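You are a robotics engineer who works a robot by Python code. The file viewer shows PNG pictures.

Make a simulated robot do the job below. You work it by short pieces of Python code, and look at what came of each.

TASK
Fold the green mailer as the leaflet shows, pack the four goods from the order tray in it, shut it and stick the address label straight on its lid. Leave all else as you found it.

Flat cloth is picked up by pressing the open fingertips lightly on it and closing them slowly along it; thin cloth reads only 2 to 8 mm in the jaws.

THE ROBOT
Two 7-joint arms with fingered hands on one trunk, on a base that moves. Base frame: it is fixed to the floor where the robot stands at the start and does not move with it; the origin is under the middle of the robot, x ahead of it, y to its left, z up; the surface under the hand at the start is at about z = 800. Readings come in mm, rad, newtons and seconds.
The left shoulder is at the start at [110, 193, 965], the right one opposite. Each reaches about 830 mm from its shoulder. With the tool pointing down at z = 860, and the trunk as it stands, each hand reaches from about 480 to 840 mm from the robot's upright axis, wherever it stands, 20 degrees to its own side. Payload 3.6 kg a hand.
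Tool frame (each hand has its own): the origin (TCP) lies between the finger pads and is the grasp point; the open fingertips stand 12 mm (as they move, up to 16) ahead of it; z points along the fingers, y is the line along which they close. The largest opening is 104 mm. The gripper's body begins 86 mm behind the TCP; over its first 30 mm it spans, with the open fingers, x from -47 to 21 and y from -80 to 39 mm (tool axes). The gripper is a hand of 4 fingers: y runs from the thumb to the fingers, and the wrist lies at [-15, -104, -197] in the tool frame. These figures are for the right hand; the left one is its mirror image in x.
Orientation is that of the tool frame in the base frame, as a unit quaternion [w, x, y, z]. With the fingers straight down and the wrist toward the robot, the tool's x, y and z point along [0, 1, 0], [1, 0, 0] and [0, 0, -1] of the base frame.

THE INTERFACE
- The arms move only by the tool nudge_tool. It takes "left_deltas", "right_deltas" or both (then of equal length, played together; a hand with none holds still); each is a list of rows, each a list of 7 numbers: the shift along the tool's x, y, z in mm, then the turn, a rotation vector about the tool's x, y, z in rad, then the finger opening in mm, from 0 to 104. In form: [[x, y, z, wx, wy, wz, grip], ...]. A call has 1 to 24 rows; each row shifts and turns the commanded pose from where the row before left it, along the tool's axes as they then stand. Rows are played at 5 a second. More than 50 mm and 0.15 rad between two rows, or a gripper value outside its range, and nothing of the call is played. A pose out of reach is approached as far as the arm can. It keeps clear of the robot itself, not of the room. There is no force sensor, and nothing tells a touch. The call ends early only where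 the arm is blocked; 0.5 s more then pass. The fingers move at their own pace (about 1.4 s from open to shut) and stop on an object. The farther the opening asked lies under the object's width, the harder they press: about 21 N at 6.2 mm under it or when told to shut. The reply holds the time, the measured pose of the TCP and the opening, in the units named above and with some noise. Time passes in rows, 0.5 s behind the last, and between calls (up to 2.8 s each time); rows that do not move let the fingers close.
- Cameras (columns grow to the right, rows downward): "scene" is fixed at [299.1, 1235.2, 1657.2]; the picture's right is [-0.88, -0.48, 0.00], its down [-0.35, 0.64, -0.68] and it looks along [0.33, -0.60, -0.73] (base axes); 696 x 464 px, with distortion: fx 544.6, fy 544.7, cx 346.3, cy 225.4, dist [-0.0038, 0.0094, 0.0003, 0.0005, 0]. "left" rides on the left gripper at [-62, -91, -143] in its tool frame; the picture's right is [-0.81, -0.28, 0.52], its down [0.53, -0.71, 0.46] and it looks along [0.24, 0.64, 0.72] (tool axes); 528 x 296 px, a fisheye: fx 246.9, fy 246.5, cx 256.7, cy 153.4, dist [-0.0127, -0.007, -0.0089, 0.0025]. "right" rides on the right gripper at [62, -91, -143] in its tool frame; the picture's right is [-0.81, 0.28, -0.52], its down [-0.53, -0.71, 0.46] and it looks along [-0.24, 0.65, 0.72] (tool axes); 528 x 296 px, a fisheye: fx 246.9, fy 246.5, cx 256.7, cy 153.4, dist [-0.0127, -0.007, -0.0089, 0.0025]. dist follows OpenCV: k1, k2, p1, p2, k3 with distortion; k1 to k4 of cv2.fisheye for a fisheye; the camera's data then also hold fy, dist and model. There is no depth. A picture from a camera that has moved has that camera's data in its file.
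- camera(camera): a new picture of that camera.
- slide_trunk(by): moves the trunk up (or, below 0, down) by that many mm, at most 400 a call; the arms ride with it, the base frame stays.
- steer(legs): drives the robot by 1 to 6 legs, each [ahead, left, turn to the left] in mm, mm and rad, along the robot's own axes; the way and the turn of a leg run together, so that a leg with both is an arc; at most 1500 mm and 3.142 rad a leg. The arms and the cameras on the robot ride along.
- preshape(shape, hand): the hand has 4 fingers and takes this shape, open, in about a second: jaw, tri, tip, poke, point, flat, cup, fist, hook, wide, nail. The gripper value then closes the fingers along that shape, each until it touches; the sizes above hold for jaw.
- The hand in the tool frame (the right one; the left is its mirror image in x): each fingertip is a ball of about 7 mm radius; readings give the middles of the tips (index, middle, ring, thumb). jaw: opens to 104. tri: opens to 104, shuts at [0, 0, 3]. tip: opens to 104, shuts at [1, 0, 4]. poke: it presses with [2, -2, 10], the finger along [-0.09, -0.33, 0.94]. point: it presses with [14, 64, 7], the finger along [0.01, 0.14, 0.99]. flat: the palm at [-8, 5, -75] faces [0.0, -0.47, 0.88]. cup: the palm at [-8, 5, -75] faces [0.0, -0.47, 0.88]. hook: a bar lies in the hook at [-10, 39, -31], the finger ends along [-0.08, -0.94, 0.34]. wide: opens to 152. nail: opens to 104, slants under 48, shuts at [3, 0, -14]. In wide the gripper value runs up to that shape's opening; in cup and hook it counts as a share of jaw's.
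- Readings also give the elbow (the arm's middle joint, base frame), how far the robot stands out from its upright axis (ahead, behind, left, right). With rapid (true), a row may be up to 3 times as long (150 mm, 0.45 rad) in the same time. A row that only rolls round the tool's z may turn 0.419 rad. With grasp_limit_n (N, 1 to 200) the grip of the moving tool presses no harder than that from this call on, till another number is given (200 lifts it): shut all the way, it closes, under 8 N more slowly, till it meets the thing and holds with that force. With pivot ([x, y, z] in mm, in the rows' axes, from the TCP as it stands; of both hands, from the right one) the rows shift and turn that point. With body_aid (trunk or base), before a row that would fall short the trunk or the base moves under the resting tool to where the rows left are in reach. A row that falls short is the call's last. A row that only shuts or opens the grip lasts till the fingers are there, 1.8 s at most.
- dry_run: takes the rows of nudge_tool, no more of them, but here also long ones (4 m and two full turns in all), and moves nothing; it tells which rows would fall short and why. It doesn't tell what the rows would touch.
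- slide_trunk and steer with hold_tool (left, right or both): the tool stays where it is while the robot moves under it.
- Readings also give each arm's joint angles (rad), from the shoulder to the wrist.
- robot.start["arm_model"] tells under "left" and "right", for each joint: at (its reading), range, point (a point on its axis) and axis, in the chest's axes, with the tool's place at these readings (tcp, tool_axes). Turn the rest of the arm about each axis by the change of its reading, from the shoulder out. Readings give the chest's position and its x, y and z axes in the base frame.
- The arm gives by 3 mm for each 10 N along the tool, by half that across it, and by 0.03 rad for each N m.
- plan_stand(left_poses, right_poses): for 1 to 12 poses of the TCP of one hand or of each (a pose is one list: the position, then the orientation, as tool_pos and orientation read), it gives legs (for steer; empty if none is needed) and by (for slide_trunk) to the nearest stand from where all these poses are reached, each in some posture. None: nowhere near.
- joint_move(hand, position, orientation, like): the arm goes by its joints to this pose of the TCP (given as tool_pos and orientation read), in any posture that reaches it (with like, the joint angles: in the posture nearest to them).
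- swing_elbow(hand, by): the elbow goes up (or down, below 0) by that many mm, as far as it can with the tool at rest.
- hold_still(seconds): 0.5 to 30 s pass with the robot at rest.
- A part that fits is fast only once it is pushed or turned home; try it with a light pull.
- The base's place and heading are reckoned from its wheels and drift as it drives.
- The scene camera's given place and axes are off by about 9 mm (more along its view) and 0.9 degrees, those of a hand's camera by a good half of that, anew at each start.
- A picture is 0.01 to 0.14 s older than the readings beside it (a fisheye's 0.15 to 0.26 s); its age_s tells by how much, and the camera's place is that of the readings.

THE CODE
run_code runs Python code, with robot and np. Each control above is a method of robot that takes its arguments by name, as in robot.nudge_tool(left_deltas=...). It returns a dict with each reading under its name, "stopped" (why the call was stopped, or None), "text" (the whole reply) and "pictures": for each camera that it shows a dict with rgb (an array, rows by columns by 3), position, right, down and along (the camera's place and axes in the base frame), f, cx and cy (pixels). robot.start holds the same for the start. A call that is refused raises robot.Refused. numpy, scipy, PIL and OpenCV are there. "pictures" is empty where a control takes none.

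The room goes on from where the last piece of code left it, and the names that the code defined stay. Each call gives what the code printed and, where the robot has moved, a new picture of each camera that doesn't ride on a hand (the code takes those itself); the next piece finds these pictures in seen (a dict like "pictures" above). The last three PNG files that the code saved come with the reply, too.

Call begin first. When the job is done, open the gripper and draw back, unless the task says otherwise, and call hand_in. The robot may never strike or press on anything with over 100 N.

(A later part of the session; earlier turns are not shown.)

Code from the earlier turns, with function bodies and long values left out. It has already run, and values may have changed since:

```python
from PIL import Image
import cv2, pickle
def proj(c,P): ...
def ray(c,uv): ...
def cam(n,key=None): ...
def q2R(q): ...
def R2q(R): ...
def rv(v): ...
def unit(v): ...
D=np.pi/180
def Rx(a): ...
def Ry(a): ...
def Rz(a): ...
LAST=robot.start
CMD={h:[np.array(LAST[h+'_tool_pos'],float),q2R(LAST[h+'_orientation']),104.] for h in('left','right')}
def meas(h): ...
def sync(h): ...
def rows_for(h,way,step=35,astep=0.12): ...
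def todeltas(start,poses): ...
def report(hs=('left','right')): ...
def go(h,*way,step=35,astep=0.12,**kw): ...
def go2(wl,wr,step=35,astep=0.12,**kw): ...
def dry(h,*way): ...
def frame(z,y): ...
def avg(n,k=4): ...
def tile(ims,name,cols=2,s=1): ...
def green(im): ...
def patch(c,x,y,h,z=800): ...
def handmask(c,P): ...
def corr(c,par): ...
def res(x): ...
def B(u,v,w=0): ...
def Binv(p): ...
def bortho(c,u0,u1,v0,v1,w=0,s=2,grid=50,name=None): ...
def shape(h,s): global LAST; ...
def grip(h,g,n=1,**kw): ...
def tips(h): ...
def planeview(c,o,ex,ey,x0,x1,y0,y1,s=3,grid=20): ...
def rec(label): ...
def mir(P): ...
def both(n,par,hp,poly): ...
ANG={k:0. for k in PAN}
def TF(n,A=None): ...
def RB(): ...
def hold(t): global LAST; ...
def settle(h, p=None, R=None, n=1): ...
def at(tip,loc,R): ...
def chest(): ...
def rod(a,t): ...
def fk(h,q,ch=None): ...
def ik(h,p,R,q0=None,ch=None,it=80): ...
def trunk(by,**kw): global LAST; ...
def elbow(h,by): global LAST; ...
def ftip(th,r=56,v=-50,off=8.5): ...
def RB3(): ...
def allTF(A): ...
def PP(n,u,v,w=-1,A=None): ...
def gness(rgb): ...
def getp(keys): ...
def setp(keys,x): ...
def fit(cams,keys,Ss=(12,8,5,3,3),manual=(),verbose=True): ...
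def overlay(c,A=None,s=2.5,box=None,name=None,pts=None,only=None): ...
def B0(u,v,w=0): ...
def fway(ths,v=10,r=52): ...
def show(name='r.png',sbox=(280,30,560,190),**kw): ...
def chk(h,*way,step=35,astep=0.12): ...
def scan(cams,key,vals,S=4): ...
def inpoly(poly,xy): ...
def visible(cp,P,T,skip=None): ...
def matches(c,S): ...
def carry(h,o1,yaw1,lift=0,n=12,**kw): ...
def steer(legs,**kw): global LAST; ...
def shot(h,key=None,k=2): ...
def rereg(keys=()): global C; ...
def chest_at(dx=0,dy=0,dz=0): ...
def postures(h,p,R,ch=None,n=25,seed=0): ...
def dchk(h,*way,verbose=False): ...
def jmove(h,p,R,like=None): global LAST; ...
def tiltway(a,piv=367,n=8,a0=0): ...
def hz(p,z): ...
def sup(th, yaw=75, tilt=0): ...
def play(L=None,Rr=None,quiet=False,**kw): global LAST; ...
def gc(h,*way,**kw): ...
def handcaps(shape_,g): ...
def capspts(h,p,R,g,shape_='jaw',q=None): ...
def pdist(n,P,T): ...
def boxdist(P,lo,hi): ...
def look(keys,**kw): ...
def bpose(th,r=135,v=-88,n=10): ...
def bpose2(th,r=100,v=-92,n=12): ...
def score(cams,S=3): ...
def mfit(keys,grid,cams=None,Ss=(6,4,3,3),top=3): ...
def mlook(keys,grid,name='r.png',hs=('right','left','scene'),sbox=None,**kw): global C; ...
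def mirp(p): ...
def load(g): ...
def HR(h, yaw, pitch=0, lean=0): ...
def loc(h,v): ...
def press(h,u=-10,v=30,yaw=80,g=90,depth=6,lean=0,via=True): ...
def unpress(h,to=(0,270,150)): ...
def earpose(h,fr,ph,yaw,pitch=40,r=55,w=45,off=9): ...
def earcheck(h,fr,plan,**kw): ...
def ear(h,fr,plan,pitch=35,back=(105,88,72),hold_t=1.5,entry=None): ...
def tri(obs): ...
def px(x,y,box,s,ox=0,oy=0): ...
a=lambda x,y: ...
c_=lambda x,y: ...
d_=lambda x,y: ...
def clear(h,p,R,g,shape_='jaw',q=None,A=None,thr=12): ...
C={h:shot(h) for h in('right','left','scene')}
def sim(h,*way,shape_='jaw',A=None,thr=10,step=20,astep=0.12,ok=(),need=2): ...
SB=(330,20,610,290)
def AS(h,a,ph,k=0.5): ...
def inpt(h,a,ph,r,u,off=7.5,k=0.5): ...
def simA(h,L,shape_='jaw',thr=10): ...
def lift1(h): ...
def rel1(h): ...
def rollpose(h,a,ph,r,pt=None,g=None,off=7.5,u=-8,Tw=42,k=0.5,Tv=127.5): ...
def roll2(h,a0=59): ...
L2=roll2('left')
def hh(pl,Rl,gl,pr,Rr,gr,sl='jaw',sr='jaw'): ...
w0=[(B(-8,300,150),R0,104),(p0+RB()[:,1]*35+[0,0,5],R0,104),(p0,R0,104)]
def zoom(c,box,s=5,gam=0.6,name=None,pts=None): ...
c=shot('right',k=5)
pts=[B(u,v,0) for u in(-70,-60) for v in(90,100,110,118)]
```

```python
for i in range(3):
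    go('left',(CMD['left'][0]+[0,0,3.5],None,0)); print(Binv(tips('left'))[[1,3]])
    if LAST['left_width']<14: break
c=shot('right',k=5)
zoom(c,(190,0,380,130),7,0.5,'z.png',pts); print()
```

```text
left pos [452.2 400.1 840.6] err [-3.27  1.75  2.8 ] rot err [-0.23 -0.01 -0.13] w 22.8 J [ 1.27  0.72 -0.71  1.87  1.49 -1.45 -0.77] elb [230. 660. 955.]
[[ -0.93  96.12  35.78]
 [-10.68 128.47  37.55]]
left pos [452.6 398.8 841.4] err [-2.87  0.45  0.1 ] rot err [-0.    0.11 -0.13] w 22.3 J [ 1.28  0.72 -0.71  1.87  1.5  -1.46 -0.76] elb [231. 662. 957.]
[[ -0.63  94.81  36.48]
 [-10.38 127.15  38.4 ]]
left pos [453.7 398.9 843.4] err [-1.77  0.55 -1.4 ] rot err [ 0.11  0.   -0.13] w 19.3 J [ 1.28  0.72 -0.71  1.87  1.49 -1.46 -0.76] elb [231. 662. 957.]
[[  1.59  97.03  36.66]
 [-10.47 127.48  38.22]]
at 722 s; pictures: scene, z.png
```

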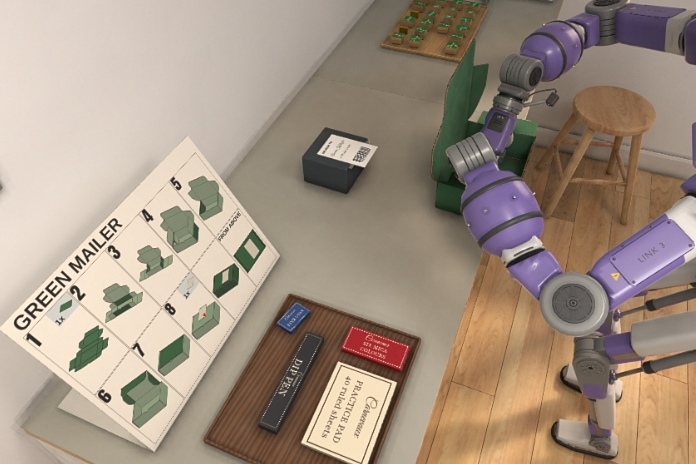

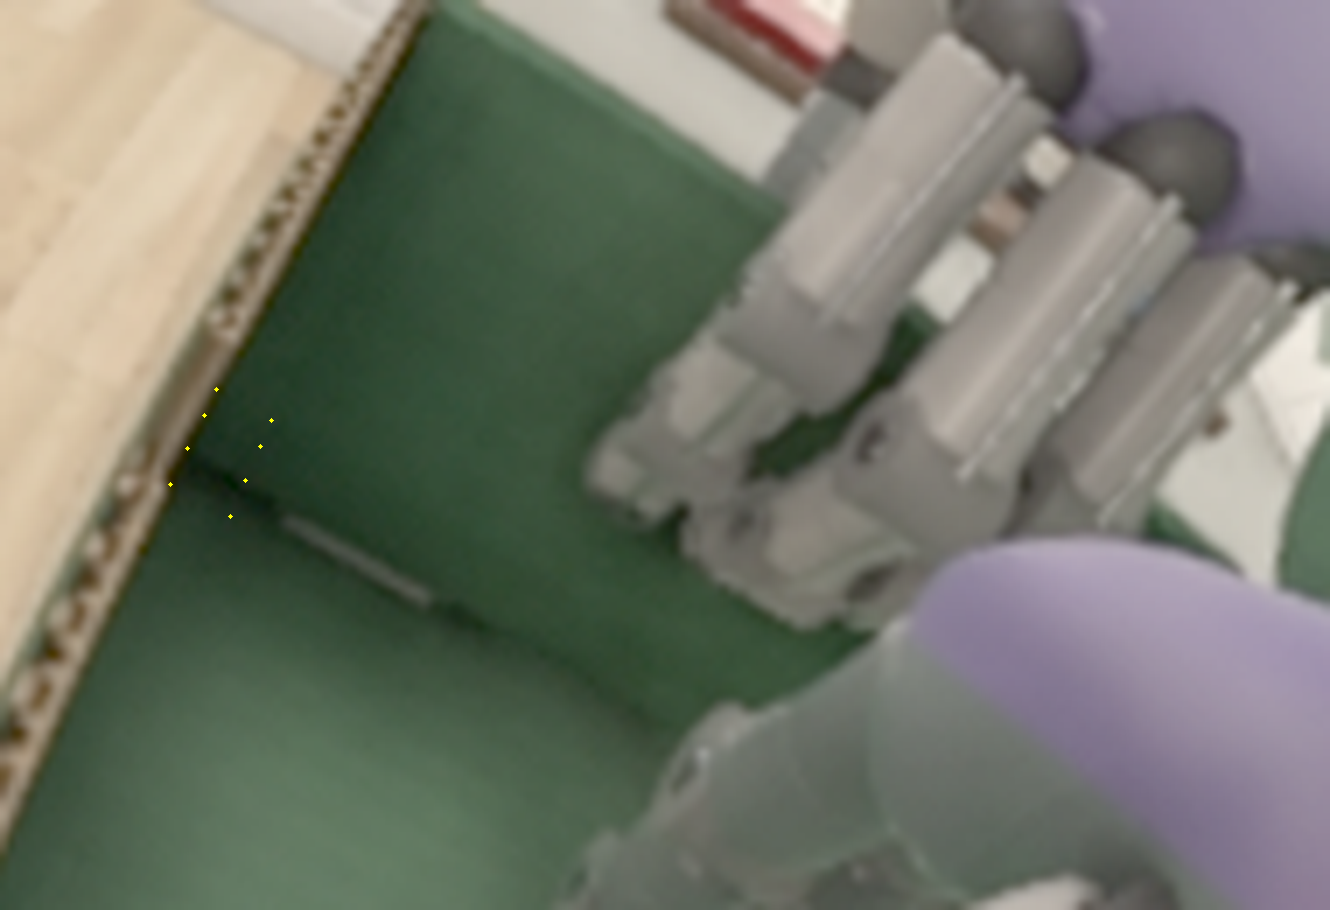

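```python
Tt=tips('left')[3].copy(); p,R=CMD['left'][:2]; ax=RB()[:,0]
for a in (5,10,15):
    Rr=rv(-ax*a*D); go('left',(Tt+Rr@(p-Tt),Rr@R,0)); print(Binv(tips('left'))[[1,3]])
    if LAST['left_width']<12: break
c=shot('right',k=5)
zoom(c,(190,0,380,130),7,0.5,'z.png',pts); print()
```

```text
left pos [453.2 399.6 844.8] err [-2.24  0.83 -1.07] rot err [ 0.07  0.07 -0.13] w 17.7 J [ 1.23  0.74 -0.66  1.86  1.56 -1.42 -0.82] elb [224. 664. 952.]
[[  0.54  97.73  40.58]
 [-10.32 127.21  39.76]]
left pos [453.2 400.1 845. ] err [-2.2   0.82 -1.9 ] rot err [ 0.01  0.01 -0.23] w 17.7 J [ 1.18  0.75 -0.62  1.83  1.63 -1.38 -0.89] elb [213. 663. 946.]
[[  1.25  98.79  41.72]
 [-10.27 127.43  39.02]]
left pos [453.6 401.8 845.8] err [-1.76  1.92 -2.09] rot err [ 0.38  0.3  -0.36] w 17.2 J [ 1.14  0.76 -0.57  1.81  1.7  -1.35 -0.96] elb [204. 667. 941.]
[[  1.73 100.41  43.92]
 [-10.34 128.16  40.6 ]]
at 724 s; pictures: scene, z.png
```

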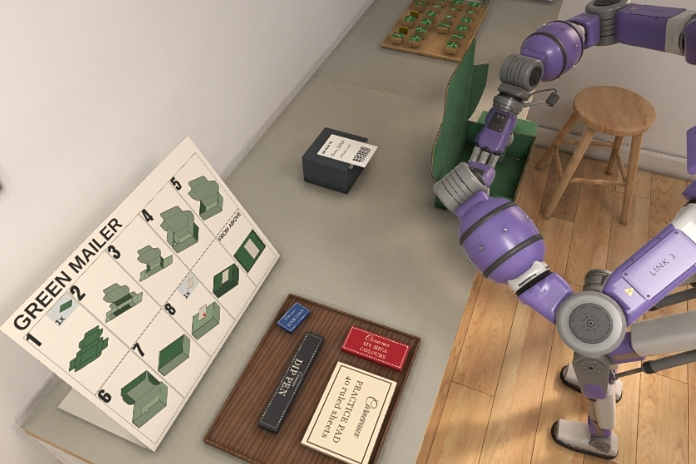

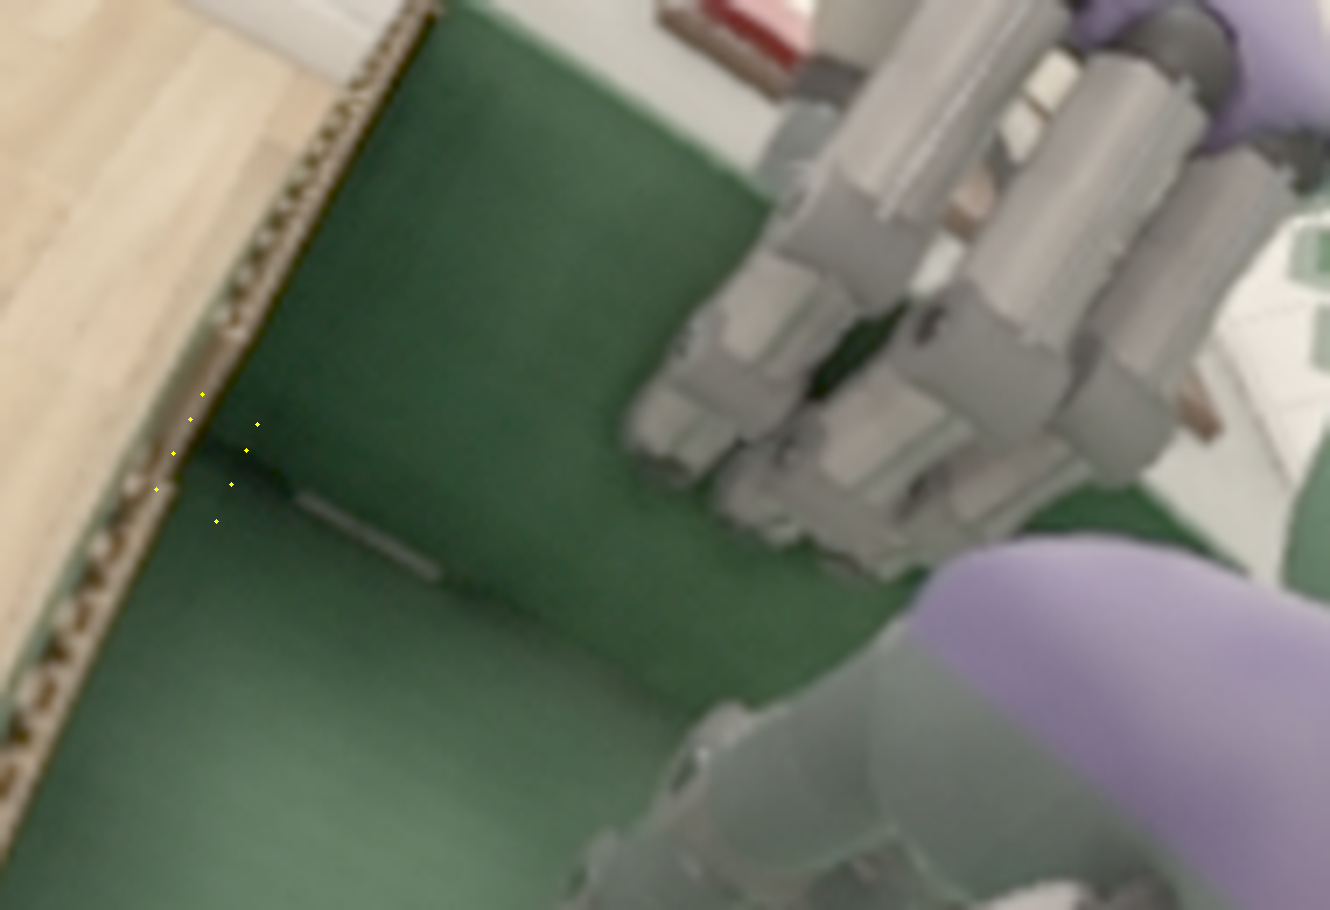

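```python
grip('left',30); sync('left')
Rq=HR('left',90,0)
go('left',(B(-8,114,30),Rq,30),(B(-8,114,17),Rq,30),step=8,astep=0.1); print(Binv(tips('left'))[[1,3]])
grip('left',0); hold(0.5); report(['left']); print(Binv(tips('left'))[[1,3]])
c=shot('right',k=5); z1=zoom(c,(190,0,380,130),5,0.5,None,pts)
Tt=tips('left')[3].copy(); p,R=CMD['left'][:2]
for a,dz in ((4,2),(8,4)):
    if LAST['left_width']<11: break
    Rr=rv(-ax*a*D); go('left',(Tt+Rr@(p-Tt)+[0,0,dz],Rr@R,0)); print(Binv(tips('left'))[[1,3]])
c=shot('right',k=5); tile([z1,zoom(c,(190,0,380,130),5,0.5,None,pts)],'z.png',2)
```

```text
left pos [455.6 396.8 819.4] err [ 0.06 -0.56  0.1 ] rot err [-0.34 -0.24 -0.15] w 29.7 J [ 1.24  0.71 -0.73  1.84  1.46 -1.42 -0.8 ] elb [230. 656. 945.]
[[  4.18  91.18  12.98]
 [ -7.51 136.82  14.26]]
left pos [455.  398.7 817.2] err [-0.54  1.34 -2.1 ] rot err [-0.22 -0.24 -0.26] w 16.4 J [ 1.23  0.71 -0.72  1.84  1.46 -1.42 -0.81] elb [230. 656. 945.]
[[  2.4  101.12  13.4 ]
 [ -9.08 126.28  13.05]]
left pos [455.2 399.7 818.2] err [-0.32  2.04 -3.95] rot err [-0.   -0.32 -0.25] w 11.9 J [ 1.2   0.72 -0.69  1.83  1.51 -1.38 -0.86] elb [216. 661. 942.]
[[  2.89 103.95  14.03]
 [ -8.53 122.48  14.47]]
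left pos [454.2 399.4 822.9] err [-1.29  1.38 -2.07] rot err [ 0.09 -0.18 -0.24] w 8.7 J [ 1.17  0.73 -0.65  1.82  1.57 -1.36 -0.91] elb [208. 661. 938.]
[[  1.77 104.09  19.28]
 [ -8.15 123.82  17.82]]
at 731 s; pictures: scene, z.png
```

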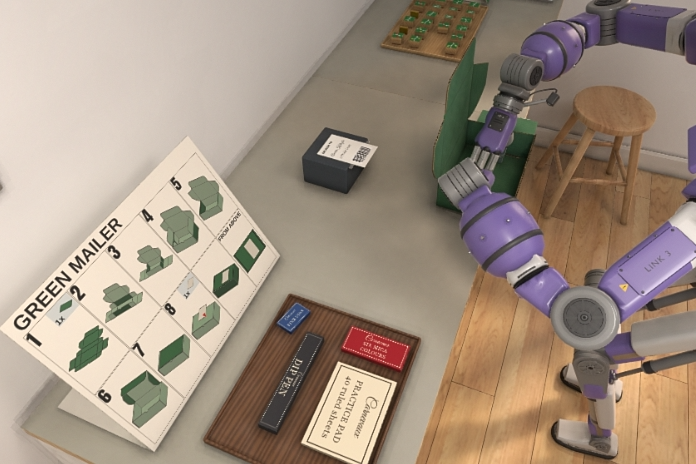

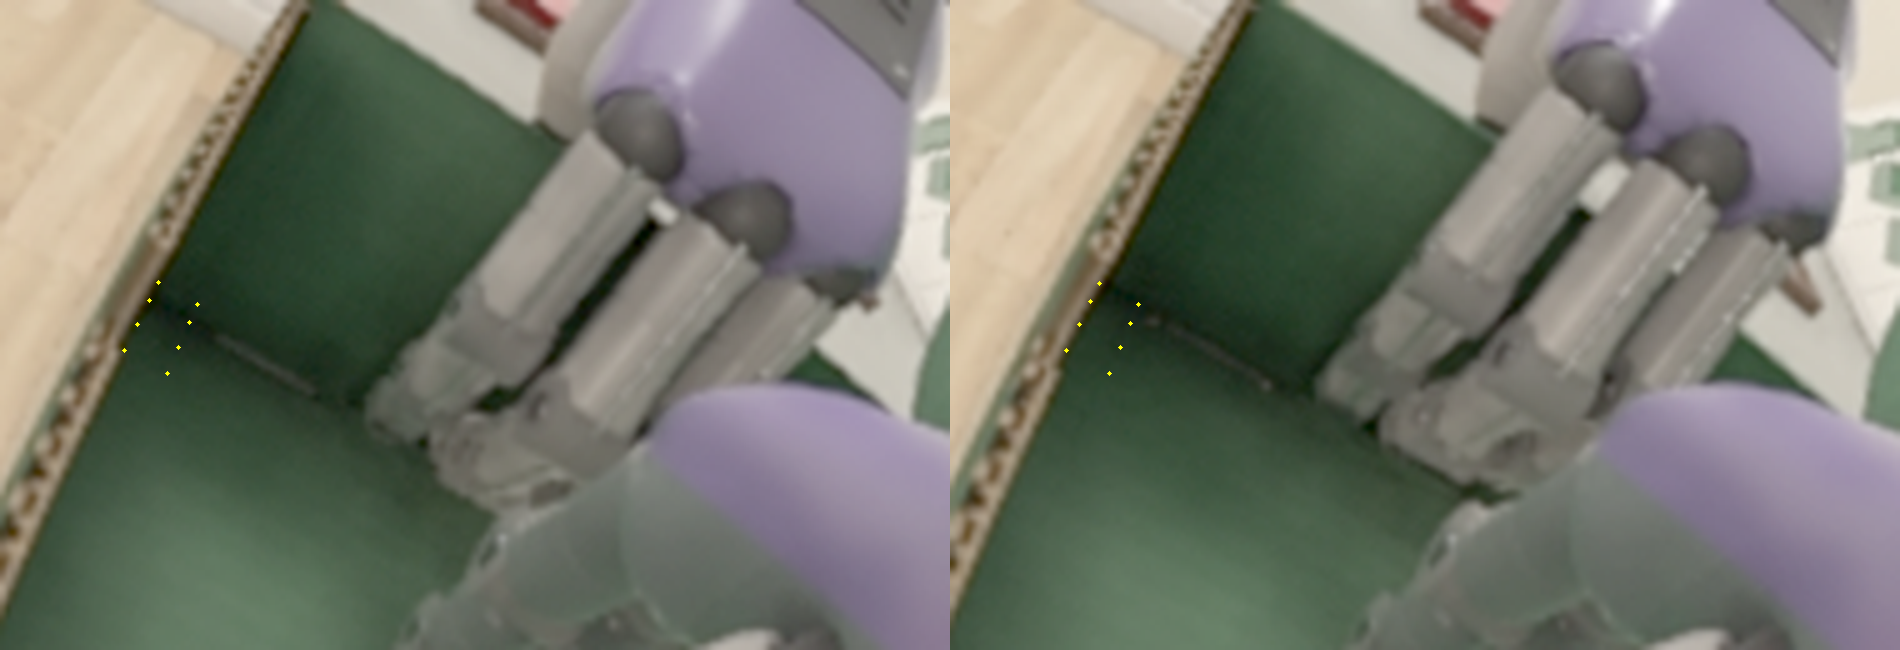

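```python
Rr=rv(-ax*-4*D); go('left',(Tt+Rr@(p-Tt)+[0,0,-2],Rr@R,0),step=3,astep=0.05); print(Binv(tips('left'))[[1,3]])
c=shot('right',k=5); z1=zoom(c,(190,0,380,130),5,0.5,None,pts)
grip('left',45); hold(0.5)
c=shot('right',k=5); tile([z1,zoom(c,(190,0,380,130),5,0.5,None,pts)],'z.png',2)
```

```text
left pos [455.5 397.  818. ] err [-0.06 -0.11  1.57] rot err [-0.32 -0.16  0.07] w 8.7 J [ 1.27  0.69 -0.76  1.85  1.41 -1.46 -0.75] elb [236. 651. 951.]
[[  2.96 102.18  11.98]
 [ -7.07 121.74  14.52]]
at 735 s; pictures: scene, z.png
```

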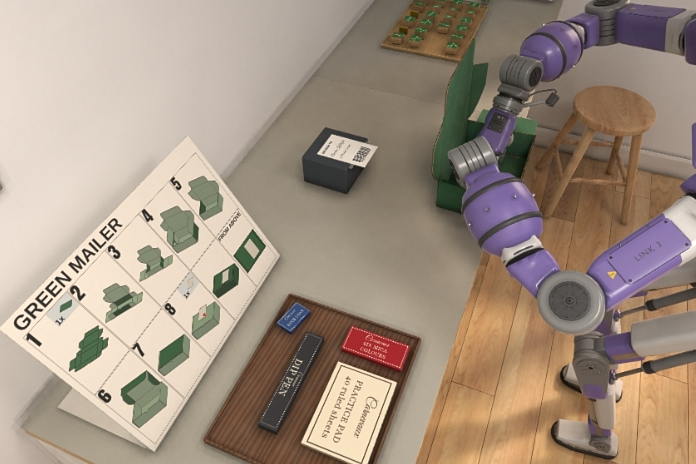

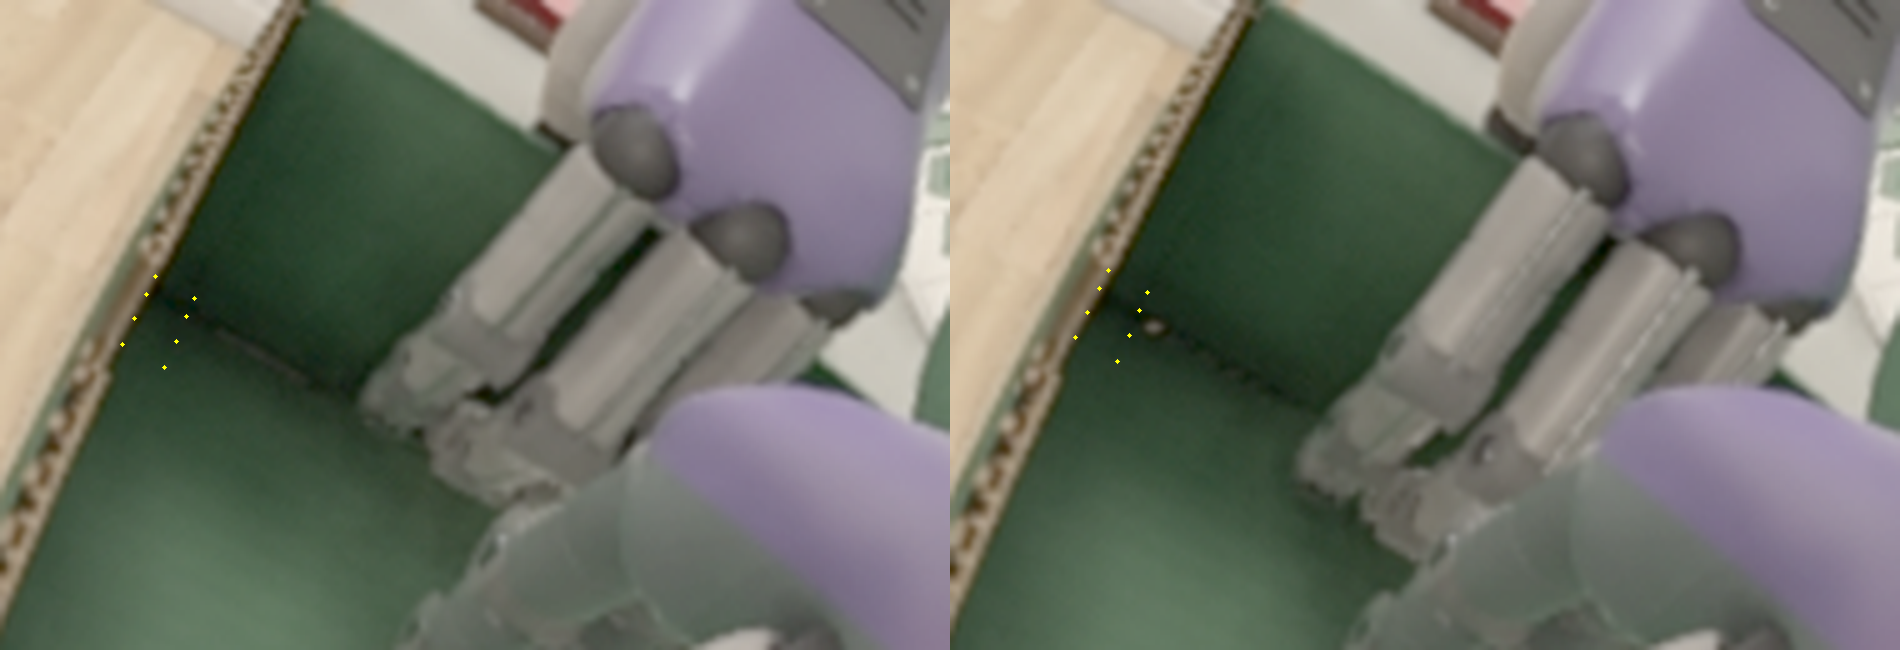

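```python
sync('left'); gc('left',(B(-8,114,110),HR('left',90,0),45),(B(-20,200,170),HR('left',65,10),90),step=20,quiet=True)
ANG.update(sideL=90,spineL=90,innerL=90,earFL=90,earBL=90,back=88)
unpress('right',to=(-20,200,170))
mlook(['x','y','yaw','front','back','sideL','dustR','earFR','earBR'],{'back':[84,86,88,90]},sbox=SB)
zoom(C['right'],(100,20,300,140),6,0.5,'z.png'); print()
```

```text
{'x': 472.0, 'y': 281.1, 'yaw': 4.0, 'front': 86.8, 'back': 86.9, 'sideL': 91.2, 'dustR': 17.8, 'earFR': 88.5, 'earBR': 89.7} med 0.46 inl 774 {'base': 126, 'front': 161, 'back': 33, 'lid': 13, 'tuck': 133, 'earFL': 10, 'earFR': 16, 'earBL': 24, 'earBR': 38, 'dustL': 67, 'dustR': 72, 'sideL': 104, 'sideR': 34, 'spineL': 25, 'spineR': 2, 'innerR': 89}
at 741 s; pictures: scene, r.png, z.png
```

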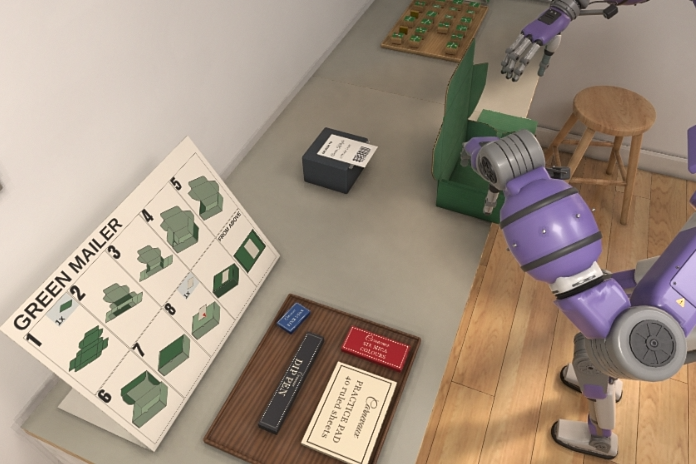

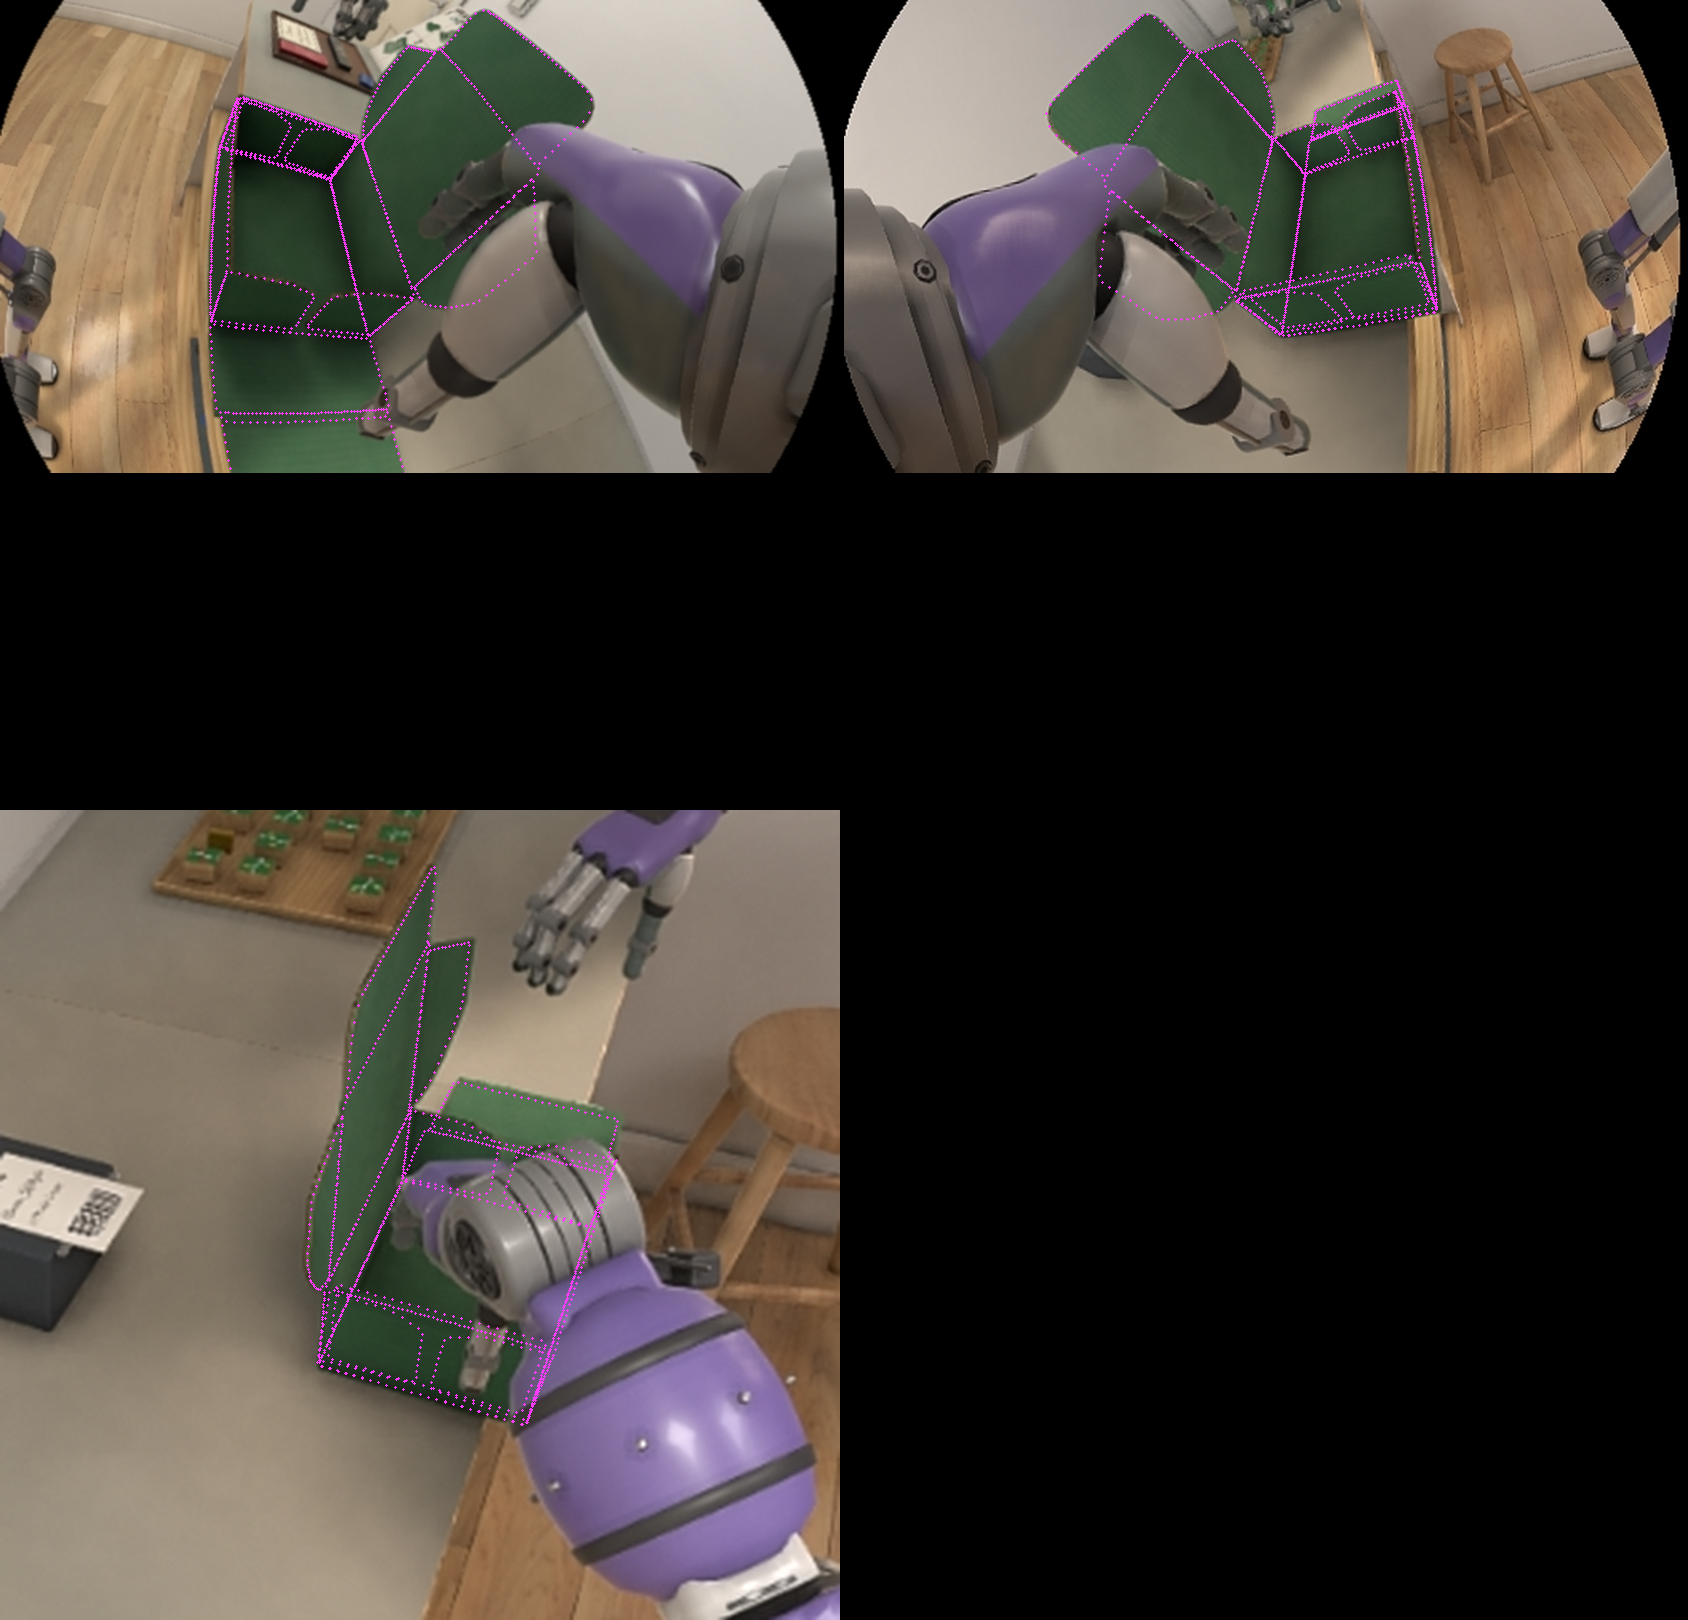

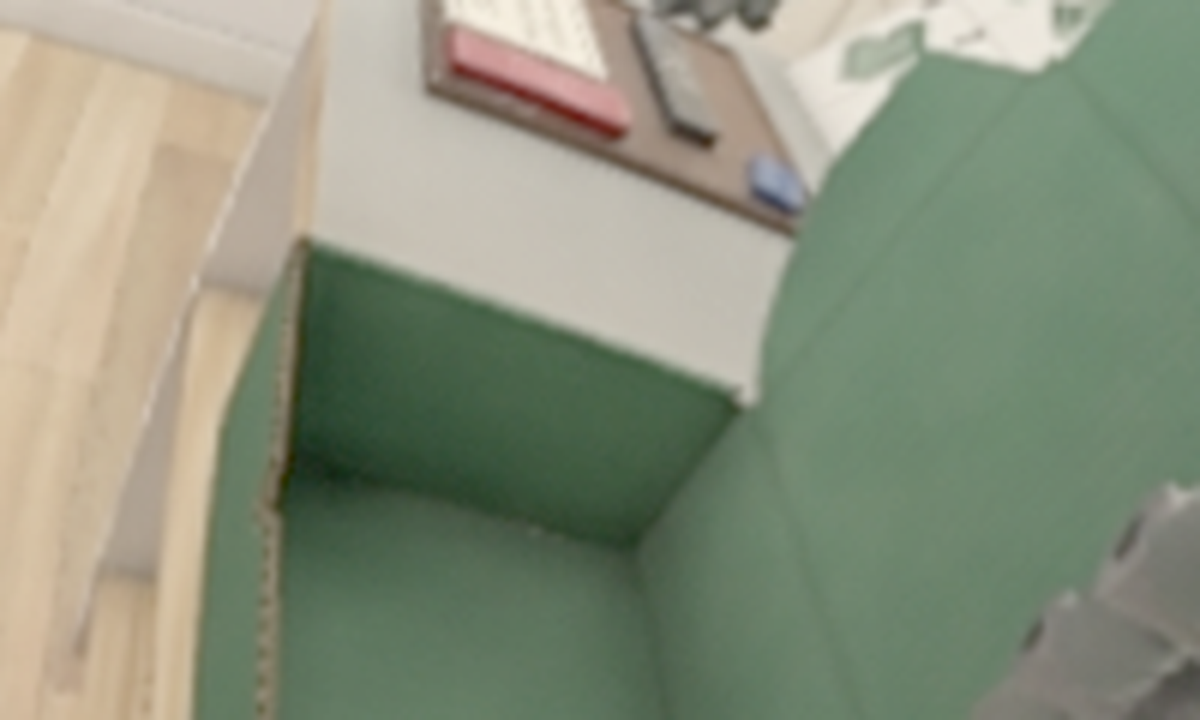

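```python
press('left',u=-5,v=28,yaw=80,g=90,depth=7)
Rq=HR('right',5,60)
w=[(B(-20,-200,170),HR('right',30,40),0),(B(20,-152,165),Rq,0),(B(45,-152,165),Rq,0)]
sim('right',*w); gc('right',*w,quiet=True); settle('right')
gc('right',(B(93,-152,165),Rq),step=10); hold(0.5)
mlook(['x','y','yaw','back','dustR'],{'dustR':[-35,-28,-20]},sbox=SB,name='l.png')
gc('right',(B(20,-160,165),Rq),step=12,quiet=True)
mlook(['x','y','yaw','front','back','dustR','earFR','earBR'],{'dustR':[-8,0,8]},sbox=SB)
```

```text
left clear {}
left pos [467.1 306.  813.8] err [ 2.09 -2.64  6.7 ] rot err [-0.64 -0.42 -0.02] w 88.2 J [ 1.29  0.53 -0.87  1.87  1.21 -1.31 -0.45] elb [259. 611. 932.]
[[  0.18 -27.44   8.54]
 [-13.15  77.22   7.53]]
right clear {('dustR', 't1'): (7, 12)}
right 14 rows: right hand would fall short: row 8, 9, 10, 11, 12, 13 (row 8: joint 4 at its end (1 is at the shoulder); short by 10.0 mm and 0.087 rad; another posture of the arm reaches the last pose; with body_aid the robot looks for a place from which the rows are in reach)
Traceback (most recent call last):
  File "code110", line 4, in <module>
    sim('right',*w); gc('right',*w,quiet=True); settle('right')
                     ~~^^^^^^^^^^^^^^^^^^^^^^^
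  File "code59", line 19, in gc
    assert dchk(h,*way),'not in reach'
           ~~~~^^^^^^^^
AssertionError: not in reach
at 746 s; pictures: scene
```

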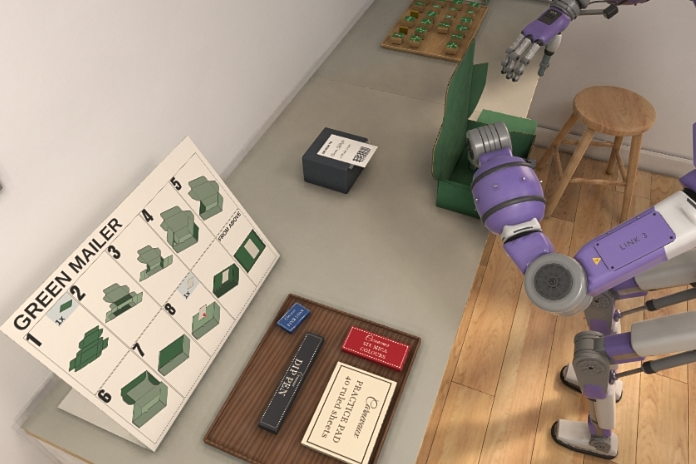

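```python
Rq=HR('right',40,55); A=dict(ANG); A['dustR']=-31
for u in range(70,110,2):
    c_=clear('right',B(u,-143,165),Rq,0,'jaw',None,A,8)
    if c_ and min(c_.values())<=0: print(u,c_); break
w=[(B(-20,-200,170),HR('right',50,40),0),(B(15,-150,165),Rq,0),(B(32,-143,165),Rq,0)]
sim('right',*w); assert dchk('right',*w,(B(u,-143,165),Rq)); go('right',*w,quiet=True); settle('right')
go('right',(B(u,-143,165),Rq),step=10); hold(0.5)
mlook(['x','y','yaw','back','dustR'],{'dustR':[-35,-28,-20]},sbox=SB,name='l.png')
gc('right',(B(25,-160,165),Rq),(B(-20,-260,150),HR('right',60,35),40),step=15,quiet=True)
mlook(['x','y','yaw','front','back','dustR','earFR','earBR'],{'dustR':[-8,0,8]},sbox=SB)
```

```text
88 {('dustR', 't1'): 0, ('dustR', 'f2'): 7, ('dustR', 't0'): 3, ('dustR', 't2'): 0, ('dustR', 'f1'): 7, ('dustR', 'tt'): 8}
right clear {('dustR', 't2'): (7, 8)}
right pos [571.2 148.1 967.6] err [1.39 3.5  0.3 ] rot err [0.16 0.06 0.09] w 0.0 J [ 0.62  0.68 -0.01  2.1   1.41 -0.52 -0.55] elb [ 178. -121.  884.]
{'x': 476.2, 'y': 280.4, 'yaw': 4.4, 'back': 80.9, 'dustR': -6.8} med 0.91 inl 264 {'lid': 19, 'tuck': 95, 'earFR': 31, 'earBR': 22, 'dustL': 59, 'dustR': 70, 'sideL': 21, 'spineL': 2, 'base': 39, 'front': 50, 'sideR': 13, 'innerR': 49, 'back': 11, 'earBL': 11}
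{'x': 471.6, 'y': 281.4, 'yaw': 4.2, 'front': 88.1, 'back': 83.4, 'dustR': -1.4, 'earFR': 85.7, 'earBR': 89.0} med 0.54 inl 478 {'base': 58, 'front': 95, 'back': 24, 'lid': 17, 'tuck': 96, 'earFL': 10, 'earBR': 27, 'dustL': 64, 'dustR': 74, 'sideL': 41, 'sideR': 38, 'spineL': 9, 'spineR': 2, 'innerR': 69, 'earFR': 21, 'earBL': 11}
at 757 s; pictures: scene, l.png, r.png
```

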